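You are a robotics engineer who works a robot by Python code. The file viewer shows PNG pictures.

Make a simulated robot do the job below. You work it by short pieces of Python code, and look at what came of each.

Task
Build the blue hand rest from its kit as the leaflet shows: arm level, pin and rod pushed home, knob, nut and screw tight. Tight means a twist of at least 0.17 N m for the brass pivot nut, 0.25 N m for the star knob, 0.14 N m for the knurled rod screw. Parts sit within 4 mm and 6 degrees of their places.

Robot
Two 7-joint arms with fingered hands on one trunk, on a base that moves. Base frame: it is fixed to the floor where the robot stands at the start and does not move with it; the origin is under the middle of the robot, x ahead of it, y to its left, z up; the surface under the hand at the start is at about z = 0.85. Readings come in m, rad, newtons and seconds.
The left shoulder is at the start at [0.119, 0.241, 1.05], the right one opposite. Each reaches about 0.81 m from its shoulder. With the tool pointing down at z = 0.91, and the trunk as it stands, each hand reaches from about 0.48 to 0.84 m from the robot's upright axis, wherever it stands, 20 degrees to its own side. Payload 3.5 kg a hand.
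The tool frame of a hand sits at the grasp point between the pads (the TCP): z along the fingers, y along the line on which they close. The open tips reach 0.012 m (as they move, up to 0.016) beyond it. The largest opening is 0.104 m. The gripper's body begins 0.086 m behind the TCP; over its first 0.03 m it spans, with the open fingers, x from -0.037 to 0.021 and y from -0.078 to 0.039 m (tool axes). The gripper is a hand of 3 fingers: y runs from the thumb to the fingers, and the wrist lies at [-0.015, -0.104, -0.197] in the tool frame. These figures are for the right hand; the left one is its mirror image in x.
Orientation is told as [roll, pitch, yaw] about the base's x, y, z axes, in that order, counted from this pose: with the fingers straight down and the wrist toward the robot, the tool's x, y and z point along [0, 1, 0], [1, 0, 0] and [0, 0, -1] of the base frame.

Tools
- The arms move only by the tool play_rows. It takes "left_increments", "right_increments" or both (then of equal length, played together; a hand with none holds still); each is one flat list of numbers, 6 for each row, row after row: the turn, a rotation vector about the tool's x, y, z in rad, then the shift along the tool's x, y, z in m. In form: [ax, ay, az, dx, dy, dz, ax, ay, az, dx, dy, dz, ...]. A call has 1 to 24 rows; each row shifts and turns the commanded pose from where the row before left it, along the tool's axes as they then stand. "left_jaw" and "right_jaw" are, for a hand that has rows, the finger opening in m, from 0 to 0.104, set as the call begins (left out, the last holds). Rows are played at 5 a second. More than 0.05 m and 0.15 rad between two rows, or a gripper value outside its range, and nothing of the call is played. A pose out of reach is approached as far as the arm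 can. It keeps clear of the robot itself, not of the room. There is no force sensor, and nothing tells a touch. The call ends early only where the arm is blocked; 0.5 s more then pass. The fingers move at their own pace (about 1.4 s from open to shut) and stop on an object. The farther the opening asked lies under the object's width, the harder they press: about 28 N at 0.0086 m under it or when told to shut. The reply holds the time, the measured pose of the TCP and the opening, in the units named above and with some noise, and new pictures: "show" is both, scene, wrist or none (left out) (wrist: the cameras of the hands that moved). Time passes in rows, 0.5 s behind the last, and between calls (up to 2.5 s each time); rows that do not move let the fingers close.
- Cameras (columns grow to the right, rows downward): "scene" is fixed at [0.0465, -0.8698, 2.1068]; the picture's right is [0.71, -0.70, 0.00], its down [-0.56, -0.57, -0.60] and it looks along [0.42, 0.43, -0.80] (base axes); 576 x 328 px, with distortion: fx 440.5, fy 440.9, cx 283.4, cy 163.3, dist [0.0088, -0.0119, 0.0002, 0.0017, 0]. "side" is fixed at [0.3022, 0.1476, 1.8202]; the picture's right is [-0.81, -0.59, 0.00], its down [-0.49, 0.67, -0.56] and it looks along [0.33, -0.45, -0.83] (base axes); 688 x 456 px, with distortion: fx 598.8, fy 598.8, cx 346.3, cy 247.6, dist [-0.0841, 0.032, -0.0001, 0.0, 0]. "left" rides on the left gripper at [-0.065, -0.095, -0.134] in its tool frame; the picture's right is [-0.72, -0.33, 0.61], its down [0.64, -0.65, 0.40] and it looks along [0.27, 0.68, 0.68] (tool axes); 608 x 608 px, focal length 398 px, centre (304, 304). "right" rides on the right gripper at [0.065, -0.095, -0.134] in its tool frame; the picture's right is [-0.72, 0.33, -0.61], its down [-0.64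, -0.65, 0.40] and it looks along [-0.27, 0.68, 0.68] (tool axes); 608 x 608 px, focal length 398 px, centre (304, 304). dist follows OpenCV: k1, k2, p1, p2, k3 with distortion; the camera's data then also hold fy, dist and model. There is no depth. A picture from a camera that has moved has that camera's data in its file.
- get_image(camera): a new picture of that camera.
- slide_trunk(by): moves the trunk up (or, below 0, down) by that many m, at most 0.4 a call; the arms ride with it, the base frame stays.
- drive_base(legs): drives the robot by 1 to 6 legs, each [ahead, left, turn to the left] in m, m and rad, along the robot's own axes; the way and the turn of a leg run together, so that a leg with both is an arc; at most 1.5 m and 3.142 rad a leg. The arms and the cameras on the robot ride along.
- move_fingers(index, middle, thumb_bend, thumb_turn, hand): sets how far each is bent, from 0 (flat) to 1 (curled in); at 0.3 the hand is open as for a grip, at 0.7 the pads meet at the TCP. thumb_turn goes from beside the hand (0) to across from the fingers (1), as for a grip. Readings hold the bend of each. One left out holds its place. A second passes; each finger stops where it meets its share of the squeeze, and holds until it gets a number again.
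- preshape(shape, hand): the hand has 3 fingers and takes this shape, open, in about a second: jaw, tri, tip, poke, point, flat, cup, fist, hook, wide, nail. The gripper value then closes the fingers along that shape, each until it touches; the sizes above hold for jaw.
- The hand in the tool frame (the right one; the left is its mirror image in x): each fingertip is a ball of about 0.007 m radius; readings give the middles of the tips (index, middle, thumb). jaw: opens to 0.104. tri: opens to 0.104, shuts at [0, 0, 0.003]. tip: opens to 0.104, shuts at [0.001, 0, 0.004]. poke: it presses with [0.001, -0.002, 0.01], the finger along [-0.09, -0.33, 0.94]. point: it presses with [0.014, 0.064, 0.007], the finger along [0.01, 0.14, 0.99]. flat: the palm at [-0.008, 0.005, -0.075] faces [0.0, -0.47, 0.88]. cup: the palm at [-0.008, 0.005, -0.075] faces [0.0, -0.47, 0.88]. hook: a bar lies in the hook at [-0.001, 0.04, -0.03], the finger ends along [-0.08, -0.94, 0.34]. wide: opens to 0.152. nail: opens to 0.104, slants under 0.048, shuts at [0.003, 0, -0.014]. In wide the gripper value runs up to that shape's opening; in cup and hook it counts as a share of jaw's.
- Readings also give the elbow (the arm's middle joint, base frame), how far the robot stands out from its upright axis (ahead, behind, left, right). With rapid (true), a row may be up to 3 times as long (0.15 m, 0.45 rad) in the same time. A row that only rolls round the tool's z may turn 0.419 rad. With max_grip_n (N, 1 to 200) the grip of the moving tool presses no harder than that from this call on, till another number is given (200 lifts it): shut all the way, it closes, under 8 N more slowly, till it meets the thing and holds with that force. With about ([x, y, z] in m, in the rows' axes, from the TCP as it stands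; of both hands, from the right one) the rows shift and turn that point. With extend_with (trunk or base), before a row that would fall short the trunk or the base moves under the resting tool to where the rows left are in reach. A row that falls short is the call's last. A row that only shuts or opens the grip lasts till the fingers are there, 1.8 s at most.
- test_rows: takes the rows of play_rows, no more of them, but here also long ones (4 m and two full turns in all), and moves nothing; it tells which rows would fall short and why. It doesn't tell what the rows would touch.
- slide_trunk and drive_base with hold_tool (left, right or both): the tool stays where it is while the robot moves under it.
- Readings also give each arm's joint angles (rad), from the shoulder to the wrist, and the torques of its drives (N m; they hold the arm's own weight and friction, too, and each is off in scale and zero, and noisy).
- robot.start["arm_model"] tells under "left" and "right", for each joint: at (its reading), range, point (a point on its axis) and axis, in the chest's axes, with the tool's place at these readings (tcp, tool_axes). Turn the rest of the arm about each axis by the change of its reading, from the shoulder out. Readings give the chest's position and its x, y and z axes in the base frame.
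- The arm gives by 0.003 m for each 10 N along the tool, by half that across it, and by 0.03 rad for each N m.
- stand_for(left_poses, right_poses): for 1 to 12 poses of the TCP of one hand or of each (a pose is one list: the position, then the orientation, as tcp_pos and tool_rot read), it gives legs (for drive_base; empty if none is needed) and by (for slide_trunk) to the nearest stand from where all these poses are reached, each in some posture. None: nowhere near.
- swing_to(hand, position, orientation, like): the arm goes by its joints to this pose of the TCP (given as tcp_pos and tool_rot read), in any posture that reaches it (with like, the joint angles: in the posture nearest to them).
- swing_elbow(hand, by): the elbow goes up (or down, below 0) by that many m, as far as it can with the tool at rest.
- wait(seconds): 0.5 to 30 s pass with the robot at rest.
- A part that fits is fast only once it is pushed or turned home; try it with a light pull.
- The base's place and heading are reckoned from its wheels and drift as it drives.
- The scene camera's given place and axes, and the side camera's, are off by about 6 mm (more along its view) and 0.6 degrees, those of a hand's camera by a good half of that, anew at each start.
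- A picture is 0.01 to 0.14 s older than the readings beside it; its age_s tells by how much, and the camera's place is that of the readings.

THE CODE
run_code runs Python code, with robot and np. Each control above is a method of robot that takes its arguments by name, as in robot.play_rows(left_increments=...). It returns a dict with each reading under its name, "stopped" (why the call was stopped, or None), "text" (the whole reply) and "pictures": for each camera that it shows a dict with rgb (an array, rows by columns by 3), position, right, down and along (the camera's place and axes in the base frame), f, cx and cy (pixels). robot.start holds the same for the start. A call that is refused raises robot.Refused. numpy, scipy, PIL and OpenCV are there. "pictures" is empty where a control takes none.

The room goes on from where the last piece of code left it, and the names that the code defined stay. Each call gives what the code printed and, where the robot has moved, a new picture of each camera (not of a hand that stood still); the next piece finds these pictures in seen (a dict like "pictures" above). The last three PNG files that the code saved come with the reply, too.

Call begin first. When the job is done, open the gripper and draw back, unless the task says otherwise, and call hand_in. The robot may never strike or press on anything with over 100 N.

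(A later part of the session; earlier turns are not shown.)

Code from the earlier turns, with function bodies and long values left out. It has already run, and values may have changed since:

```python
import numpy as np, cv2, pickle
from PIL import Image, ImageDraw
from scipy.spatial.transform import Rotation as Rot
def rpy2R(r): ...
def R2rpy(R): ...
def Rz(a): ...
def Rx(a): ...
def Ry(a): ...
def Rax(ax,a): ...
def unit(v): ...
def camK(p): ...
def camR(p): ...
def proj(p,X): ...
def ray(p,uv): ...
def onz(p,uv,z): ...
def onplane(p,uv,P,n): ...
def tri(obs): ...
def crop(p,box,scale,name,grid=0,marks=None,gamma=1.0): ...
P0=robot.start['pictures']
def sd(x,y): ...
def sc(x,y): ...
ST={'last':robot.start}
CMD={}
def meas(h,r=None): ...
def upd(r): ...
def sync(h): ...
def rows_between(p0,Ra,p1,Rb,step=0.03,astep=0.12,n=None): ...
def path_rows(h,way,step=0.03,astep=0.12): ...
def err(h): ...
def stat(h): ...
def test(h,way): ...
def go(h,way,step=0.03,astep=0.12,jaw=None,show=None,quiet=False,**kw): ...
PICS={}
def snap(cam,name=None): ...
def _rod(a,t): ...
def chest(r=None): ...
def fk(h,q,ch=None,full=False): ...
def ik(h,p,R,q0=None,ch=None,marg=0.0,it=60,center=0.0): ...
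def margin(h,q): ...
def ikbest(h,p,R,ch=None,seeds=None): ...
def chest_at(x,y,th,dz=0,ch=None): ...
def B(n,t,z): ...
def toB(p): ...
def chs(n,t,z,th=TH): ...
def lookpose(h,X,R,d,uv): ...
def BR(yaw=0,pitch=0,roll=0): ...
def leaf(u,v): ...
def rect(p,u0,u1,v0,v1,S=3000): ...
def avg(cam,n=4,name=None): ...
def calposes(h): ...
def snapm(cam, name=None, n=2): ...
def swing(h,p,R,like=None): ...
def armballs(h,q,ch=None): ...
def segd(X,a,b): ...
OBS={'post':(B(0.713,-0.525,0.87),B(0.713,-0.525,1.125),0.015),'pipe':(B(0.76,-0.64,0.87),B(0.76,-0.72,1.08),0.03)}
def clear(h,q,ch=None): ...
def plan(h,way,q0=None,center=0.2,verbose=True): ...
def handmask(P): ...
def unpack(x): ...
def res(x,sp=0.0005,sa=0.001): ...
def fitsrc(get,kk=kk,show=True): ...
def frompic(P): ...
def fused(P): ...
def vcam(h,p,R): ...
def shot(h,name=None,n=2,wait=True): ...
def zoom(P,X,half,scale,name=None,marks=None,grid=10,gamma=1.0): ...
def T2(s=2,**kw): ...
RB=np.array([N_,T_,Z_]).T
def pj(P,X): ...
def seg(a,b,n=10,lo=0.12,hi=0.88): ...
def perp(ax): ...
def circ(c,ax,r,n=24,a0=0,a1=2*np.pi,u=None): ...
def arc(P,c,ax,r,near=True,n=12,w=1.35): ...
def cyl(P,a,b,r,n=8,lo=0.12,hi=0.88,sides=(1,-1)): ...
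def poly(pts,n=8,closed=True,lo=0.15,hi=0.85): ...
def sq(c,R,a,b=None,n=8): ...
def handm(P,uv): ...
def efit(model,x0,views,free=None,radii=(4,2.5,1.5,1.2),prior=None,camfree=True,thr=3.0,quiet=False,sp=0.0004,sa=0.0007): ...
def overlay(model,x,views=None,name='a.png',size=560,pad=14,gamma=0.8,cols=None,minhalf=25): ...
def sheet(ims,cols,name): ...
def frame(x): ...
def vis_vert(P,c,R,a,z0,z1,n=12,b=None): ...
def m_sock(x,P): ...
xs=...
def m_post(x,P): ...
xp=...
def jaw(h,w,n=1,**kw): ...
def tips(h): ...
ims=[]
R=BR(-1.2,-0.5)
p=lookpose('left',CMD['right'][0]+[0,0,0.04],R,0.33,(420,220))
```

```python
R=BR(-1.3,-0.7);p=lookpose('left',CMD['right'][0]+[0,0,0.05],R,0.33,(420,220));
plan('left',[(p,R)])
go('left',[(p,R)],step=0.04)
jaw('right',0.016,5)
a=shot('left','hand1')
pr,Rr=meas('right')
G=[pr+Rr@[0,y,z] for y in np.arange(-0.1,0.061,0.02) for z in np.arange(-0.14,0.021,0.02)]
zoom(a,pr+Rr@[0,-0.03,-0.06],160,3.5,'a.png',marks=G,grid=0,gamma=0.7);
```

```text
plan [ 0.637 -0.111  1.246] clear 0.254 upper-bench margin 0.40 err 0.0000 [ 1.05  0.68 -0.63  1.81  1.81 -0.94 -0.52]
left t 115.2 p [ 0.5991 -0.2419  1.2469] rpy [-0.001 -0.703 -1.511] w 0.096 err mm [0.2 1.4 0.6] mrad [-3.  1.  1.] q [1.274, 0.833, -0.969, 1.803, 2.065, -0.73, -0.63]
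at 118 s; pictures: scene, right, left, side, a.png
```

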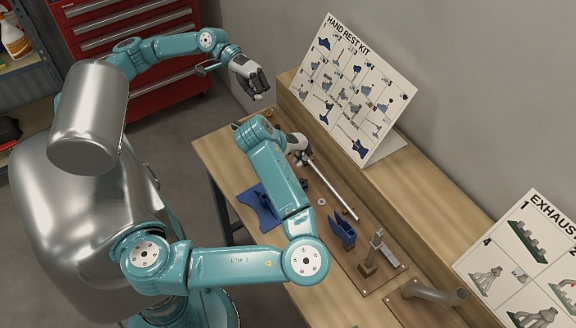

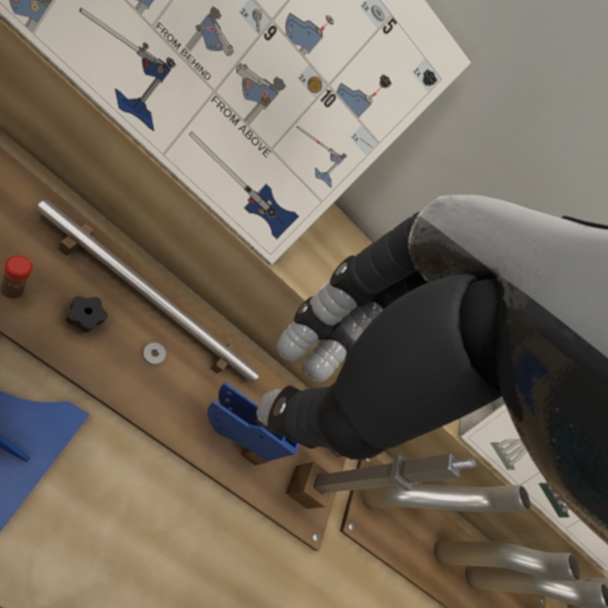

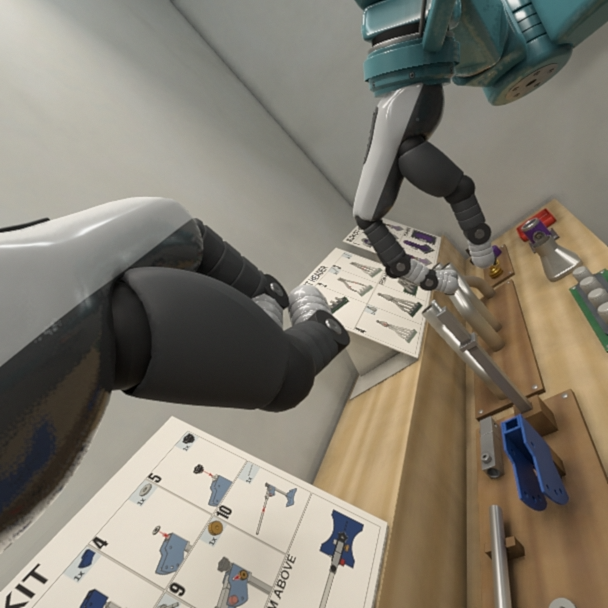

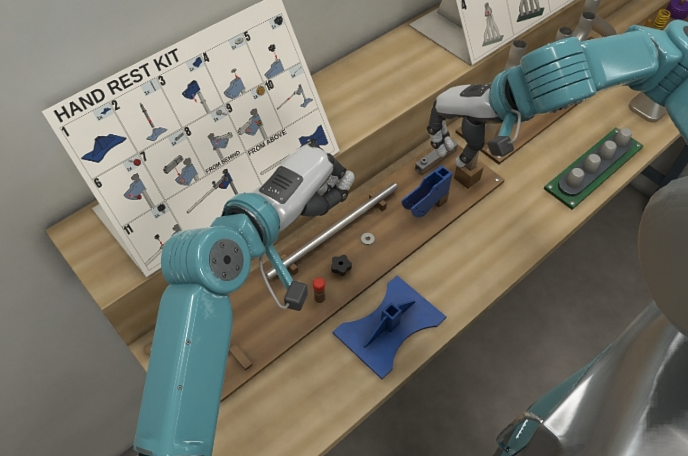

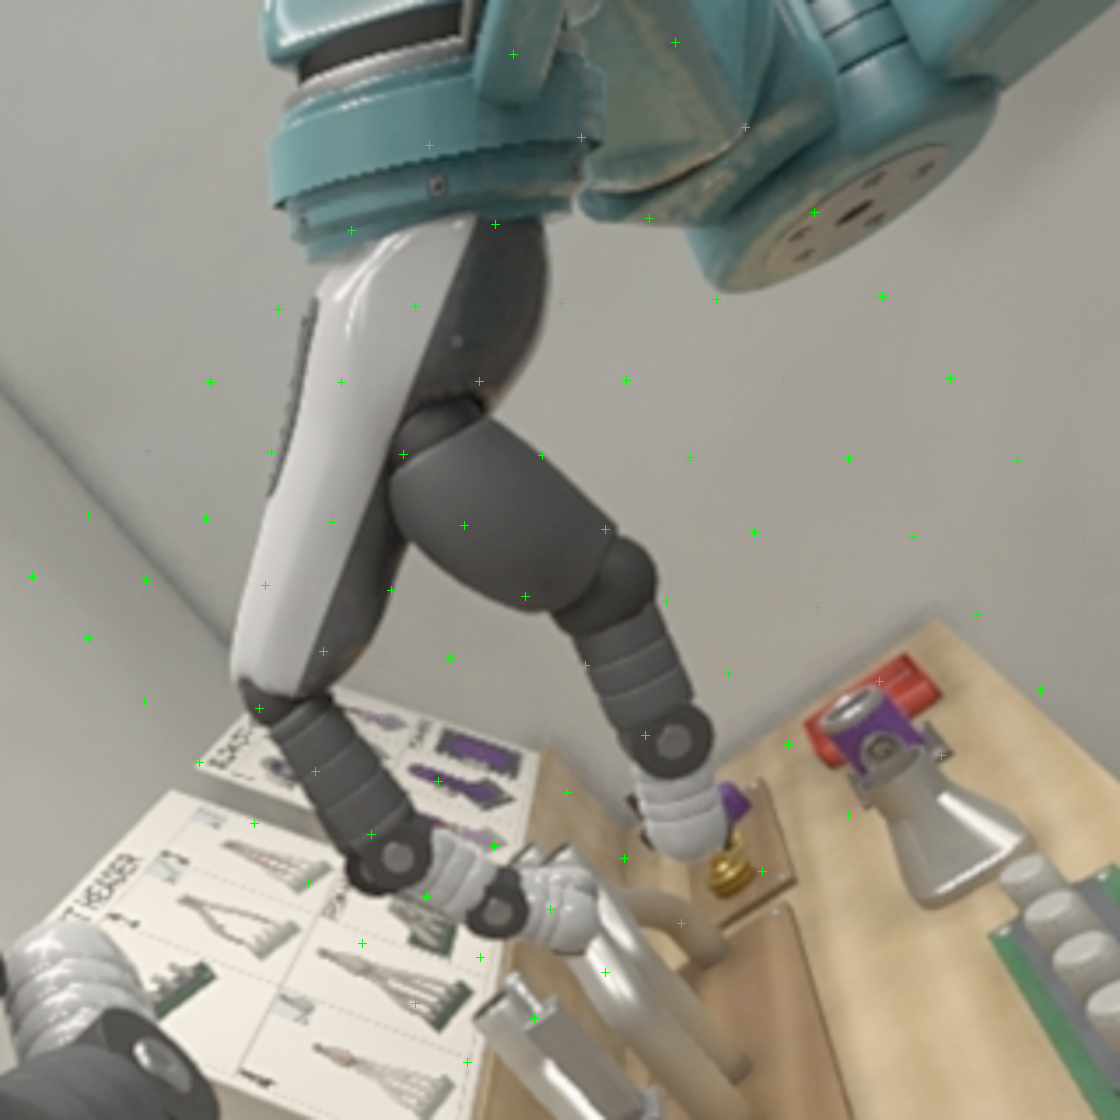

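```python
go('left',[(B(0.58,0.05,1.2),BR(-0.6,-0.3))],step=0.04)
upd(robot.preshape(shape='tri',hand='right'));jaw('right',0.05,3)
Rp=BR(-0.01)
plan('right',[(B(0.71,-0.5419,1.17),Rp),(B(0.71,-0.5419,1.082),Rp)])
go('right',[(B(0.71,-0.5419,1.17),Rp)],step=0.03)
go('right',[(B(0.71,-0.5419,1.082),Rp)],step=0.012)
a=shot('right','p5');tips('right');print(toB(a['tool'][0]))
xp2=efit(m_post,xp,['p1','p2','p3'],['n','t'],quiet=True)
overlay(m_post,xp,[a],size=900)
```

```text
left t 119.4 p [ 0.5785 -0.0746  1.2012] rpy [-0.001 -0.3   -0.809] w 0.096 err mm [ 1.  -0.9  1.2] mrad [-1.  1.  4.] q [1.463, 1.37, -1.136, 2.32, 1.354, -0.908, 0.456]
 plan [ 0.71  -0.542  1.17 ] clear 0.090 palm-post margin 0.42 err 0.0000 [ 1.62  1.09 -1.33  1.62  1.24 -1.25  0.56]
 plan [ 0.71  -0.542  1.082] clear 0.011 palm-post margin 0.84 err 0.0000 [ 1.37  1.1  -1.28  1.64  1.1  -1.09  0.61]
right t 124.5 p [ 0.5803 -0.68    1.1723] rpy [ 0.     0.003 -0.218] w 0.05 err mm [ 0.9 -0.3  2.3] mrad [1. 3. 5.] q [1.52, 1.065, -1.178, 1.607, 1.206, -1.306, 0.524]
right t 126.6 p [ 0.5808 -0.681   1.082 ] rpy [-0.002  0.003 -0.219] w 0.05 err mm [ 1.4 -1.3  0. ] mrad [-1.  3.  4.] q [1.33, 1.087, -1.218, 1.634, 1.094, -1.108, 0.586]
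tri w 0.05 [[0.0083, 0.031, 0.0046], [-0.0085, 0.0321, 0.0035], [-0.0006, -0.0326, 0.0028]] [0.51, 0.51, 0.51, 1.0]
[ 0.7117 -0.5427  1.083 ]
at 127 s; pictures: scene, right, left, side, a.png
```

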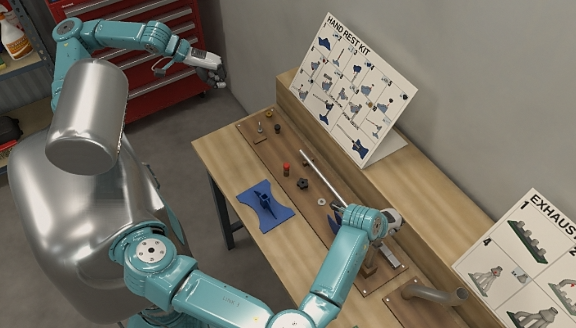

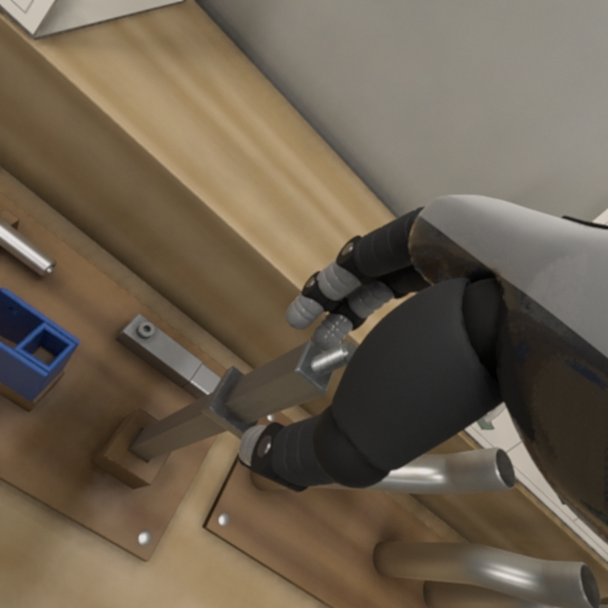

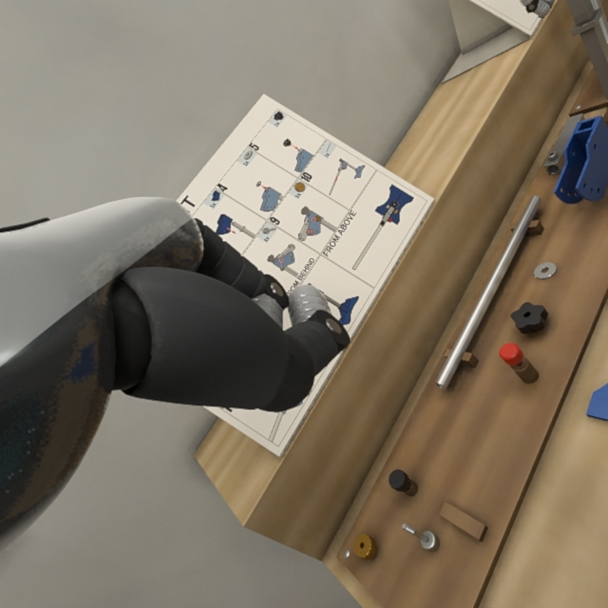

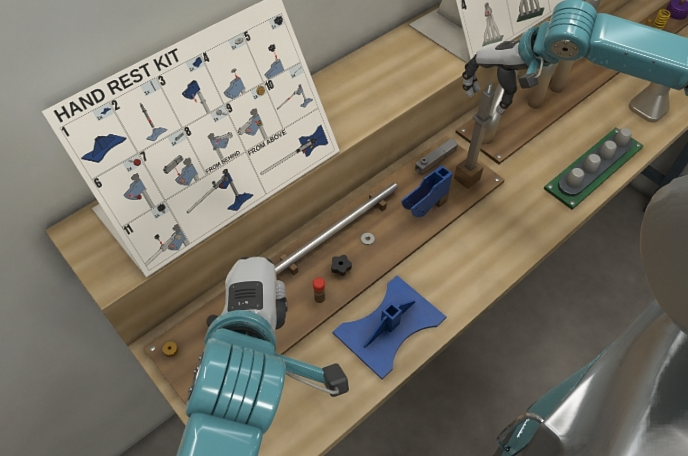

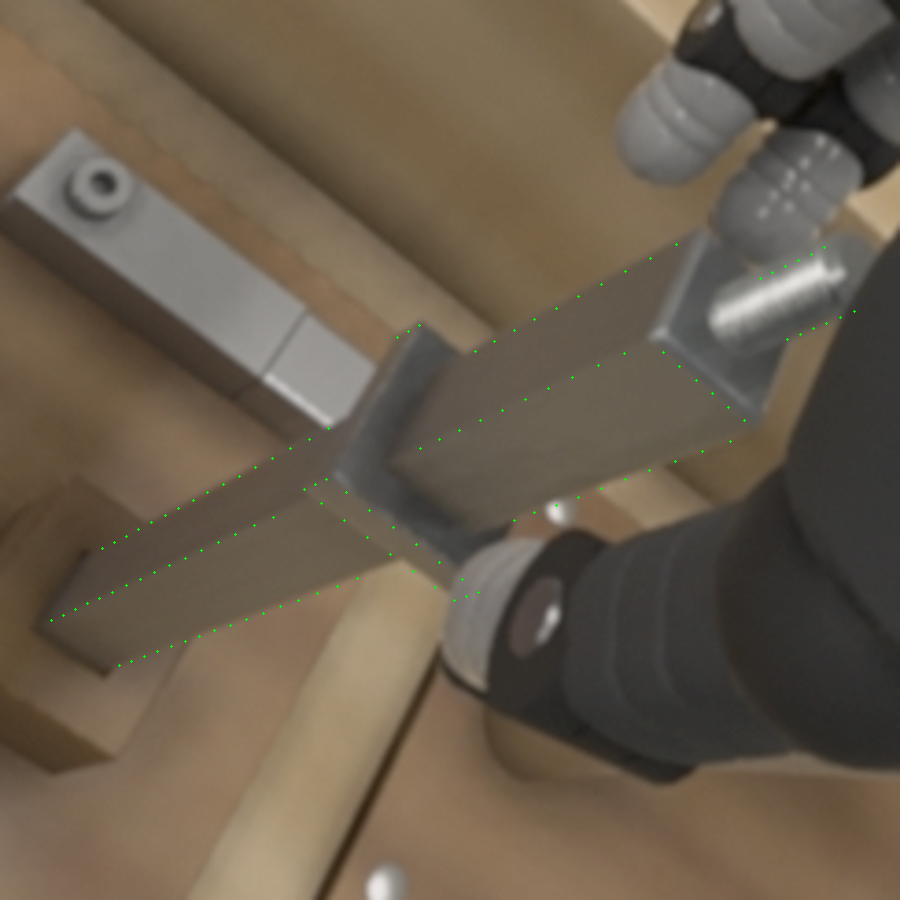

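```python
h8=r'''
def nudge(h,dp=(0,0,0),rv=(0,0,0),about=None,step=0.01,astep=0.05,bench=True,**kw):
    p,R=CMD[h];dp=RB@np.array(dp,float) if bench else np.array(dp,float);rv=RB@np.array(rv,float) if bench else np.array(rv,float)
    W=Rot.from_rotvec(rv).as_matrix();a=p if about is None else about
    return go(h,[(a+W@(p-a)+dp,W@R)],step=step,astep=astep,**kw)
def tq(h): return np.array(ST['last'][h+'_joint torques'])
'''
open('h8.py','w').write(h8);exec(h8)
nudge('right',(-0.0014,0.0007,0))
jaw('right',0.026,4);tips('right')
jaw('right',0.0,4);tips('right');stat('right');print(tq('right'))
a=shot('right','p6')
nudge('right',(0,0,0.012),step=0.004);tips('right');print(tq('right'))
b=shot('right','p7')
sheet([crop(P,(60,250,400,520),2.5,None,gamma=0.8) for P in(a,b)],2,'a.png')
```

```text
right t 127.6 p [ 0.5785 -0.68    1.0836] rpy [-0.002  0.003 -0.219] w 0.05 err mm [ 0.3 -1.2  1.6] mrad [-1.  3.  4.] q [1.328, 1.094, -1.216, 1.644, 1.093, -1.108, 0.592]
tri w 0.0243 [[0.0083, 0.019, 0.0041], [-0.0094, 0.0203, 0.0043], [0.0004, -0.0213, 0.003]] [0.6, 0.6, 0.6, 1.0]
tri w 0.0081 [[0.0087, 0.0116, 0.0044], [-0.0089, 0.0102, 0.0039], [-0.0005, -0.0129, 0.0019]] [0.66, 0.67, 0.65, 1.0]
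right t 131.0 p [ 0.5788 -0.6807  1.0823] rpy [-0.001  0.002 -0.22 ] w 0.0081 err mm [ 0.6 -1.9  0.3] mrad [-1.  2.  3.] q [1.326, 1.094, -1.216, 1.644, 1.091, -1.105, 0.593]
[11.35  2.03  7.3   0.54 -0.2   0.44  0.08]
right t 132.6 p [ 0.5791 -0.68    1.0928] rpy [ 0.     0.    -0.222] w 0.0056 err mm [ 0.9 -1.2 -1.2] mrad [0. 0. 1.] q [1.342, 1.094, -1.206, 1.649, 1.101, -1.129, 0.59]
tri w 0.0056 [[0.0063, 0.0144, 0.0054], [-0.0098, -0.0019, -0.0026], [0.0013, -0.0109, 0.0015]] [0.64, 0.74, 0.66, 1.0]
[15.22  2.32  9.46  0.78 -0.48  0.79 -0.04]
at 133 s; pictures: scene, right, side, a.png
```

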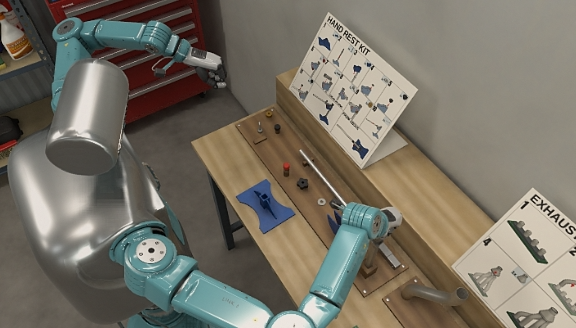

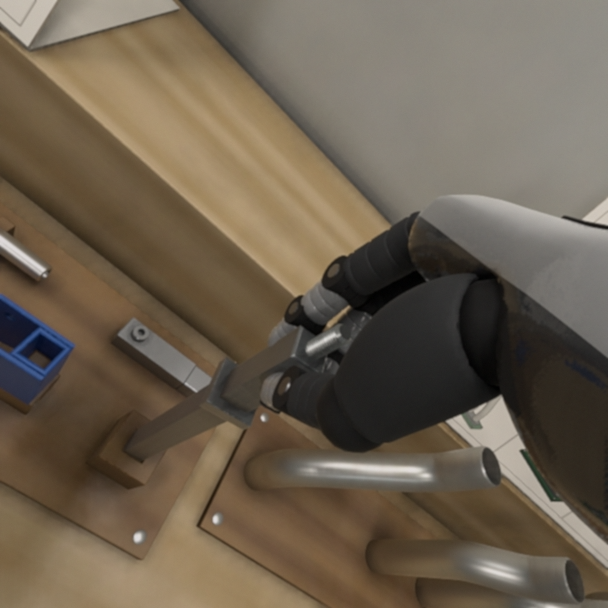

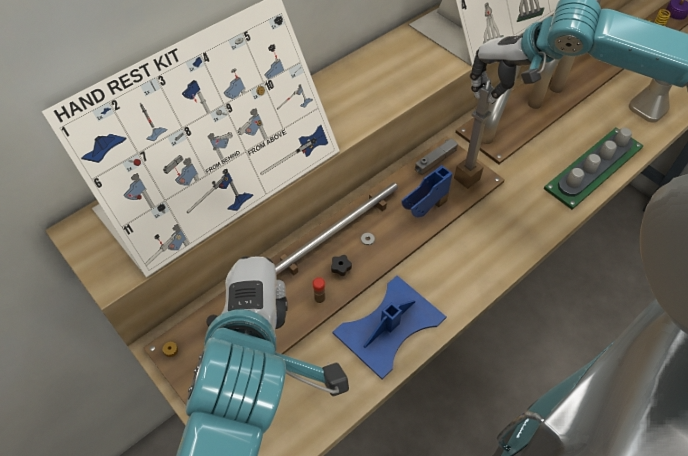

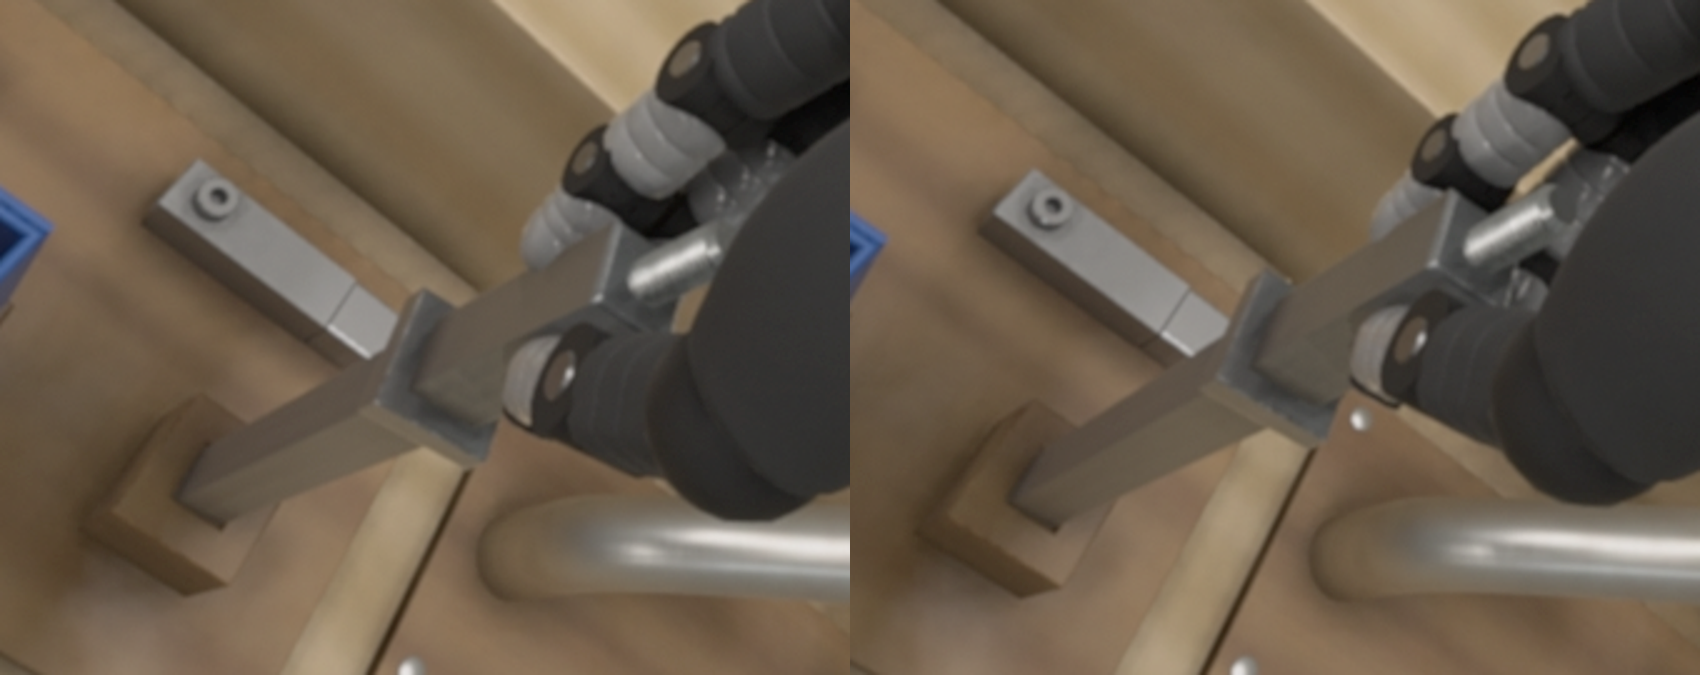

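```python
nudge('right',(0,0,-0.0125),step=0.004)
jaw('right',0.05,5);tips('right')
go('right',[(B(0.70,-0.5419,1.17),Rp)],step=0.02)
a=shot('right','p8')
xp=efit(m_post,xp,['p8'],['n','t','rx','ry'],prior={'n':(0.71,0.001),'t':(-0.5419,0.001),'rx':(0,0.005),'ry':(0,0.005)})
X,e=tri([(PICS['p5'],(505,469)),(P0['side'],(521,45))]);print(toB(X),e)
print(toB(onz(PICS['p2'],(425/2,850/2),0.8625)),toB(onz(PICS['p7'],(266,470),0.8625)))
Image.fromarray(a['rgb']).resize((1216,1216),Image.BICUBIC).save('a.png')
```

```text
right t 134.2 p [ 0.5797 -0.6794  1.0919] rpy [ 0.    -0.014 -0.231] w 0.004 err mm [ 1.5 -0.6 10.4] mrad [ -3. -14.  -8.] q [1.33, 1.096, -1.203, 1.653, 1.084, -1.115, 0.607]
tri w 0.0484 [[0.0096, 0.0322, 0.0039], [-0.0094, 0.0319, 0.0037], [-0.0003, -0.0326, 0.0029]] [0.51, 0.51, 0.53, 1.0]
right t 138.2 p [ 0.5703 -0.6792  1.1692] rpy [-0.001  0.002 -0.219] w 0.0484 err mm [ 0.7 -1.6 -0.8] mrad [-1.  2.  4.] q [1.468, 1.096, -1.121, 1.663, 1.19, -1.319, 0.538]
fit n=0.7106(0.4) t=-0.5420(0.4) rx=0.0005(1.9) ry=-0.0006(2.7) | used [107] of [117] rms 0.28
[ 0.7765 -0.7252  1.066 ] [0.0031 0.0031]
[ 0.7628 -0.666   0.8625] [ 0.7667 -0.6699  0.8625]
at 139 s; pictures: scene, right, side, a.png
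```

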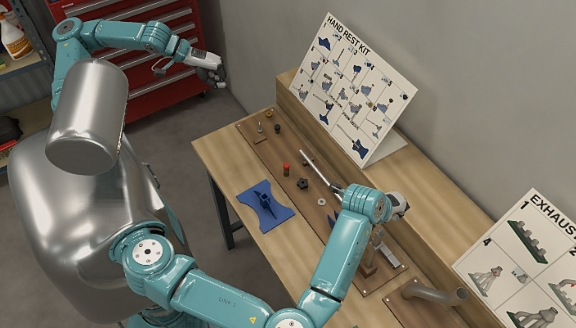

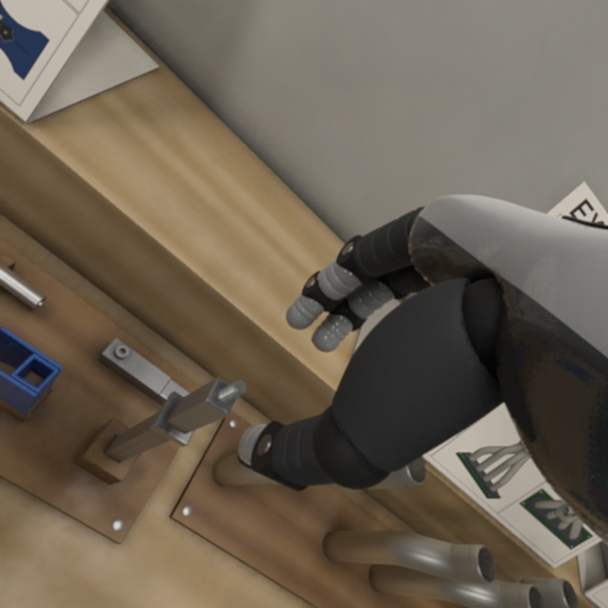

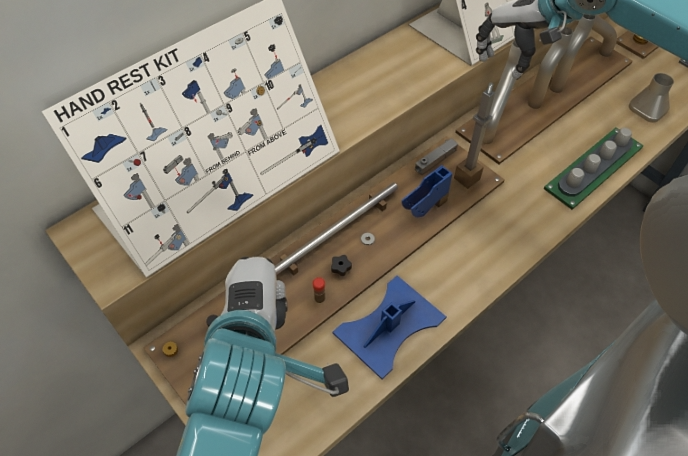

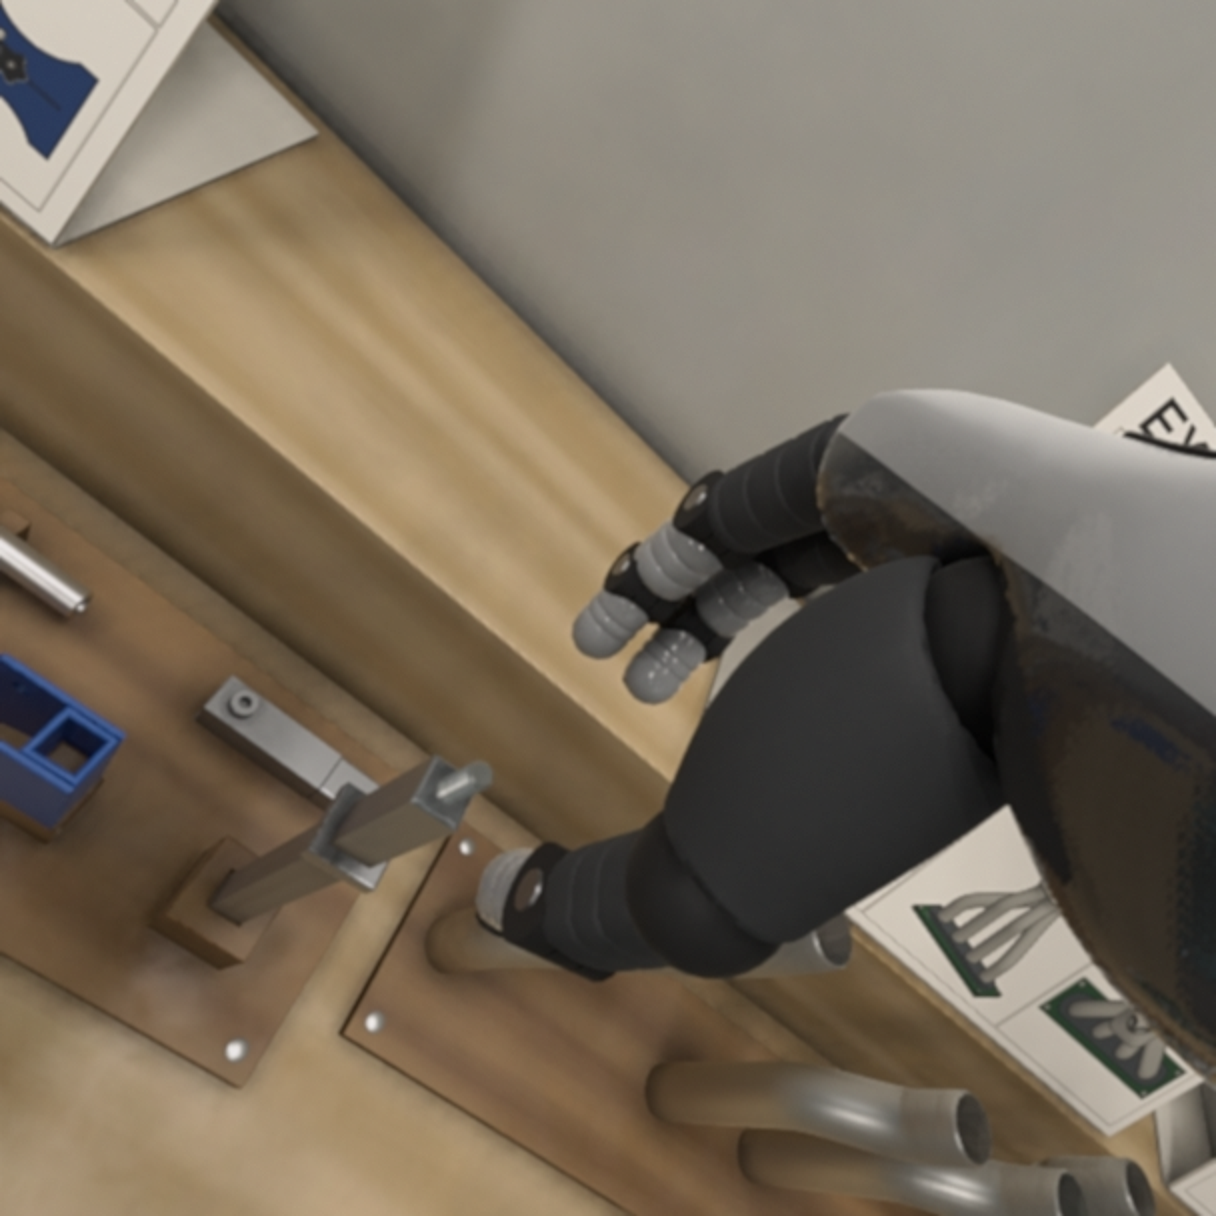

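```python
OBS['pipe']=(B(0.765,-0.668,0.86),B(0.775,-0.73,1.06),0.018)
upd(robot.preshape(shape='jaw',hand='right'));jaw('right',0.055,3)
Rg=BR(-0.01,0,np.radians(60))
pg=B(0.7103,-0.542-0.0023,0.9875)
Rs=BR(xs['yaw'],0,np.radians(60))
plan('right',[(pg+[0,0,0.18],Rg),(pg,Rg),(pg+[0,0,0.07],Rg),(B(0.58,-0.5,1.06),Rg),(B(0.576,-0.184,1.06),Rs),(B(0.576,-0.184,0.98),Rs)])
print(test('right',[(pg+[0,0,0.18],Rg),(pg,Rg),(pg+[0,0,0.07],Rg),(B(0.58,-0.5,1.06),Rg),(B(0.576,-0.184,1.06),Rs),(B(0.576,-0.184,0.98),Rs)]))
```

```text
plan [ 0.71  -0.544  1.168] clear 0.072 palm-post margin 0.78 err 0.0000 [ 0.84  0.93 -0.28  1.16  1.88 -1.23  0.19]
 plan [ 0.71  -0.544  0.988] clear 0.037 palm-post margin 0.68 err 0.0000 [ 0.71  0.62  0.01  0.72  1.64 -1.29 -0.31]
 plan [ 0.71  -0.544  1.058] clear 0.037 palm-post margin 0.69 err 0.0000 [ 0.68  0.69  0.01  0.98  1.64 -1.31 -0.06]
 plan [ 0.58 -0.5   1.06] clear 0.053 palm-post margin 0.75 err 0.0000 [ 0.    0.75  0.33  1.75  1.72 -1.17  0.21]
 plan [ 0.576 -0.184  1.06 ] clear 0.115 palm-post margin 0.36 err 0.0000 [ 0.3   0.45 -0.51  2.14  0.74 -0.91  1.07]
 plan [ 0.576 -0.184  0.98 ] clear 0.105 palm-bench margin 0.46 err 0.0000 [ 0.23  0.48 -0.61  1.95  0.78 -0.64  0.94]
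every row is in reach
right fingertips at the last pose, as now bent (base frame): [[0.558, -0.302, 0.983], [0.557, -0.311, 0.969], [0.489, -0.294, 0.979]]
at 141 s; pictures: scene, right, side
```

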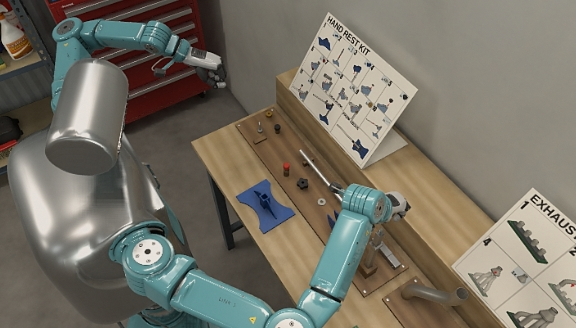

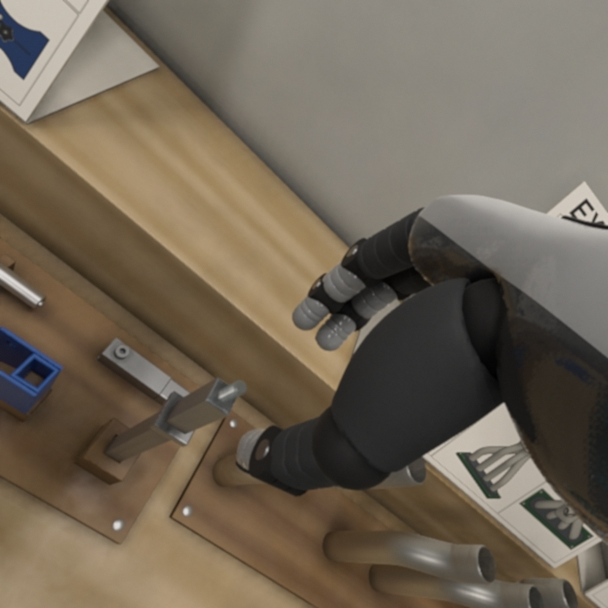

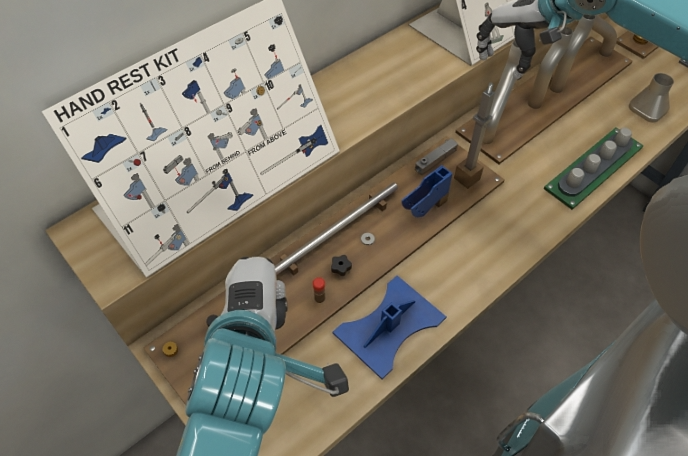

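```python
go('right',[(pg+[0,0,0.18],Rg)],step=0.03)
go('right',[(pg+[0,0,0.08],Rg)],step=0.02)
a=shot('right','p9');print(toB(a['tool'][0]-a['cmd'][0]))
if np.linalg.norm(err('right')[0])<0.004:
    go('right',[(pg,Rg)],step=0.015)
    b=shot('right','p10');print(toB(b['tool'][0]-b['cmd'][0]),tq('right'))
    overlay(m_post,xp,[a,b],size=800)
```

```text
right t 143.6 p [ 0.5787 -0.6831  1.1676] rpy [ 1.043 -0.004 -0.223] w 0.0544 err mm [-0.5 -0.9  0.1] mrad [-5. -3. -0.] q [1.094, 1.136, -0.866, 1.171, 2.3, -1.016, 0.065]
right t 145.0 p [ 0.5798 -0.6829  1.0673] rpy [ 1.043 -0.004 -0.223] w 0.0544 err mm [ 0.6 -0.7 -0.2] mrad [-5. -3. -0.] q [0.894, 1.026, -0.806, 1.03, 2.358, -0.977, -0.182]
[ 0.0012 -0.0004 -0.0005]
right t 147.1 p [ 0.5795 -0.6826  0.9876] rpy [ 1.048 -0.005 -0.223] w 0.0544 err mm [ 0.3 -0.4  0.1] mrad [-0. -5.  0.] q [0.834, 0.85, -0.77, 0.733, 2.382, -1.047, -0.426]
[ 0.0001 -0.0006  0.0002] [12.3   7.33  4.84  1.95  0.73 -0.14  0.04]
at 148 s; pictures: scene, right, side, a.png
```

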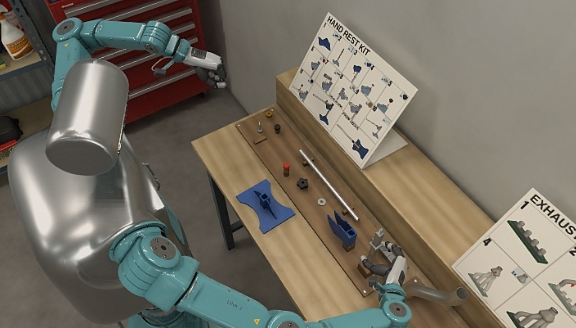

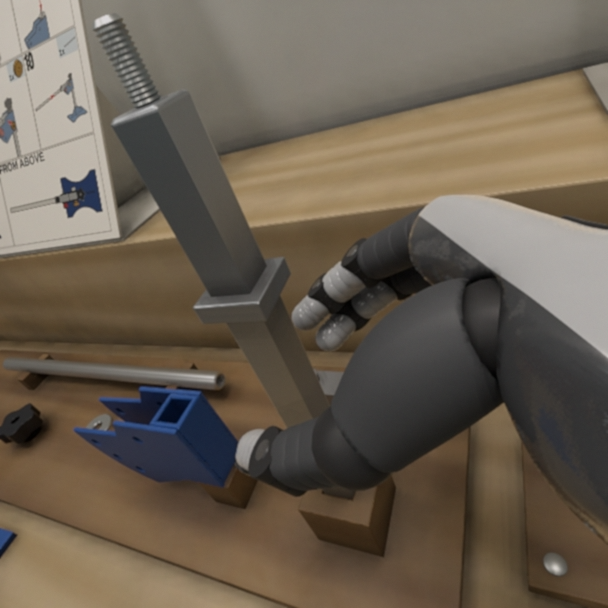

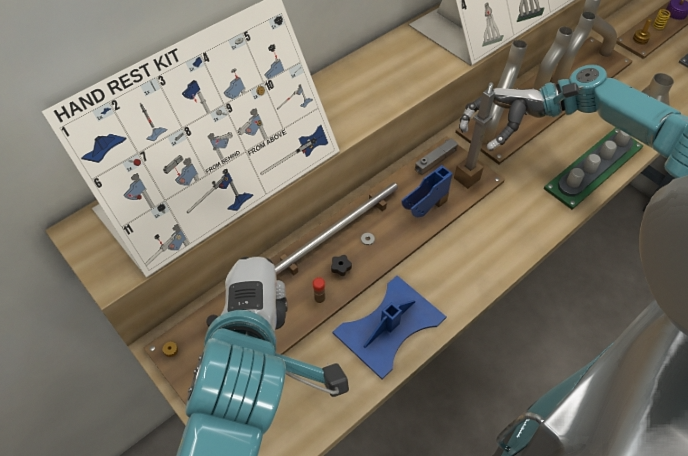

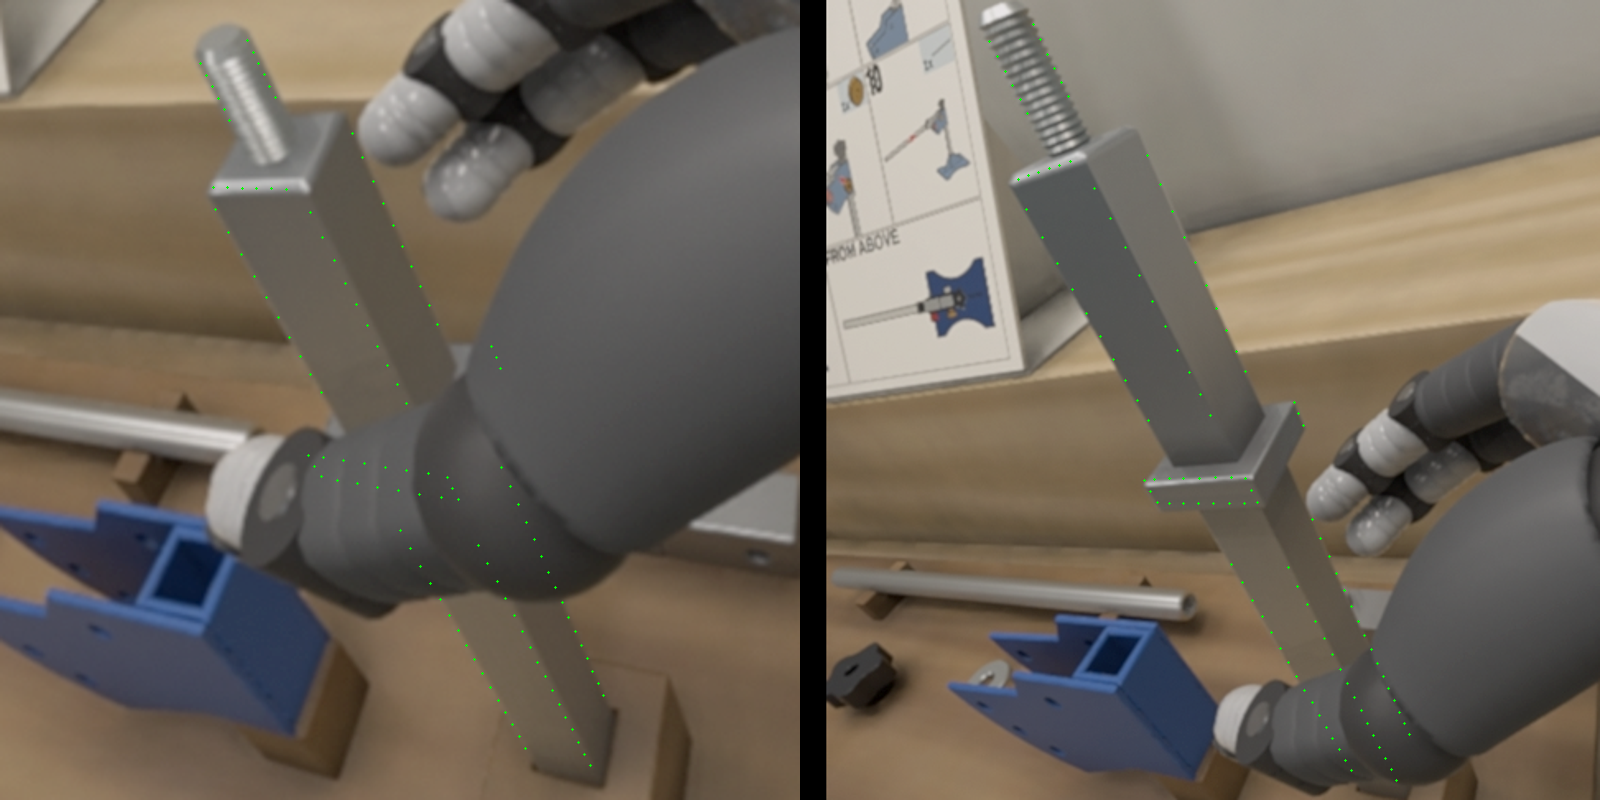

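```python
jaw('right',0.028,4);tips('right')
jaw('right',0.0,4);tips('right');stat('right')
for i in range(5):
    nudge('right',(0,0,0.010),step=0.005);tips('right');print(tq('right'))
    if abs(err('right')[0][2])>0.005: break
a=shot('right','p11')
Image.fromarray(a['rgb']).resize((1216,1216),Image.BICUBIC).save('a.png')
```

```text
jaw w 0.0272 [[0.0056, 0.0212, 0.0038], [-0.0111, 0.0213, 0.0037], [-0.0002, -0.022, 0.0029]] [0.59, 0.59, 0.59, 1.0]
jaw w 0.0079 [[0.007, 0.0116, 0.0043], [-0.0097, 0.0125, 0.0038], [-0.0001, -0.0131, 0.003]] [0.67, 0.66, 0.66, 1.0]
right t 151.0 p [ 0.5794 -0.6825  0.9874] rpy [ 1.044 -0.002 -0.222] w 0.0079 err mm [ 0.2 -0.3 -0.1] mrad [-4. -1.  1.] q [0.836, 0.852, -0.773, 0.735, 2.381, -1.045, -0.424]
right t 152.1 p [ 0.5809 -0.6825  0.9986] rpy [ 1.044  0.    -0.222] w 0.0076 err mm [ 1.7 -0.3  1.1] mrad [-3.  1.  1.] q [0.834, 0.878, -0.771, 0.785, 2.372, -1.031, -0.386]
jaw w 0.0076 [[0.0065, 0.0108, 0.0029], [-0.0097, 0.0125, 0.0038], [-0.0001, -0.0131, 0.003]] [0.67, 0.66, 0.66, 1.0]
[14.94  6.27  7.53  2.76  2.02 -0.31  0.16]
right t 152.8 p [ 0.579  -0.6826  1.0082] rpy [ 1.044 -0.004 -0.222] w 0.0076 err mm [-0.2 -0.4  0.7] mrad [-4. -3.  1.] q [0.831, 0.904, -0.768, 0.838, 2.367, -1.018, -0.353]
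jaw w 0.0076 [[0.0065, 0.0108, 0.0029], [-0.0097, 0.0125, 0.0038], [-0.0001, -0.0131, 0.003]] [0.67, 0.66, 0.66, 1.0]
[14.44  7.4   7.23  3.23  1.97 -0.26  0.21]
right t 153.6 p [ 0.5801 -0.6826  1.0178] rpy [ 1.044 -0.002 -0.22 ] w 0.0076 err mm [ 0.9 -0.4  0.3] mrad [-4. -1.  3.] q [0.834, 0.923, -0.766, 0.871, 2.361, -1.011, -0.321]
jaw w 0.0076 [[0.0065, 0.0108, 0.0029], [-0.0097, 0.0125, 0.0038], [-0.0001, -0.0131, 0.003]] [0.67, 0.66, 0.66, 1.0]
[15.11  8.34  7.21  3.25  1.86 -0.09  0.2 ]
right t 154.4 p [ 0.5806 -0.6832  1.0284] rpy [ 1.044 -0.004 -0.222] w 0.0076 err mm [ 1.4 -1.   0.9] mrad [-4. -3.  1.] q [0.841, 0.941, -0.766, 0.904, 2.353, -1.005, -0.291]
jaw w 0.0076 [[0.0065, 0.0108, 0.0029], [-0.0097, 0.0125, 0.0038], [-0.0001, -0.0131, 0.003]] [0.67, 0.66, 0.66, 1.0]
[14.31  7.8   7.29  2.92  1.85  0.    0.19]
right t 155.2 p [ 0.5797 -0.6818  1.0378] rpy [ 1.044 -0.004 -0.222] w 0.0076 err mm [0.5 0.4 0.3] mrad [-4. -3.  1.] q [0.843, 0.96, -0.764, 0.937, 2.347, -0.998, -0.264]
jaw w 0.0076 [[0.0065, 0.0108, 0.0029], [-0.0097, 0.0125, 0.0038], [-0.0001, -0.0131, 0.003]] [0.67, 0.66, 0.66, 1.0]
[14.19  7.67  7.83  2.78  1.93 -0.15  0.17]
at 156 s; pictures: scene, right, side, a.png
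```

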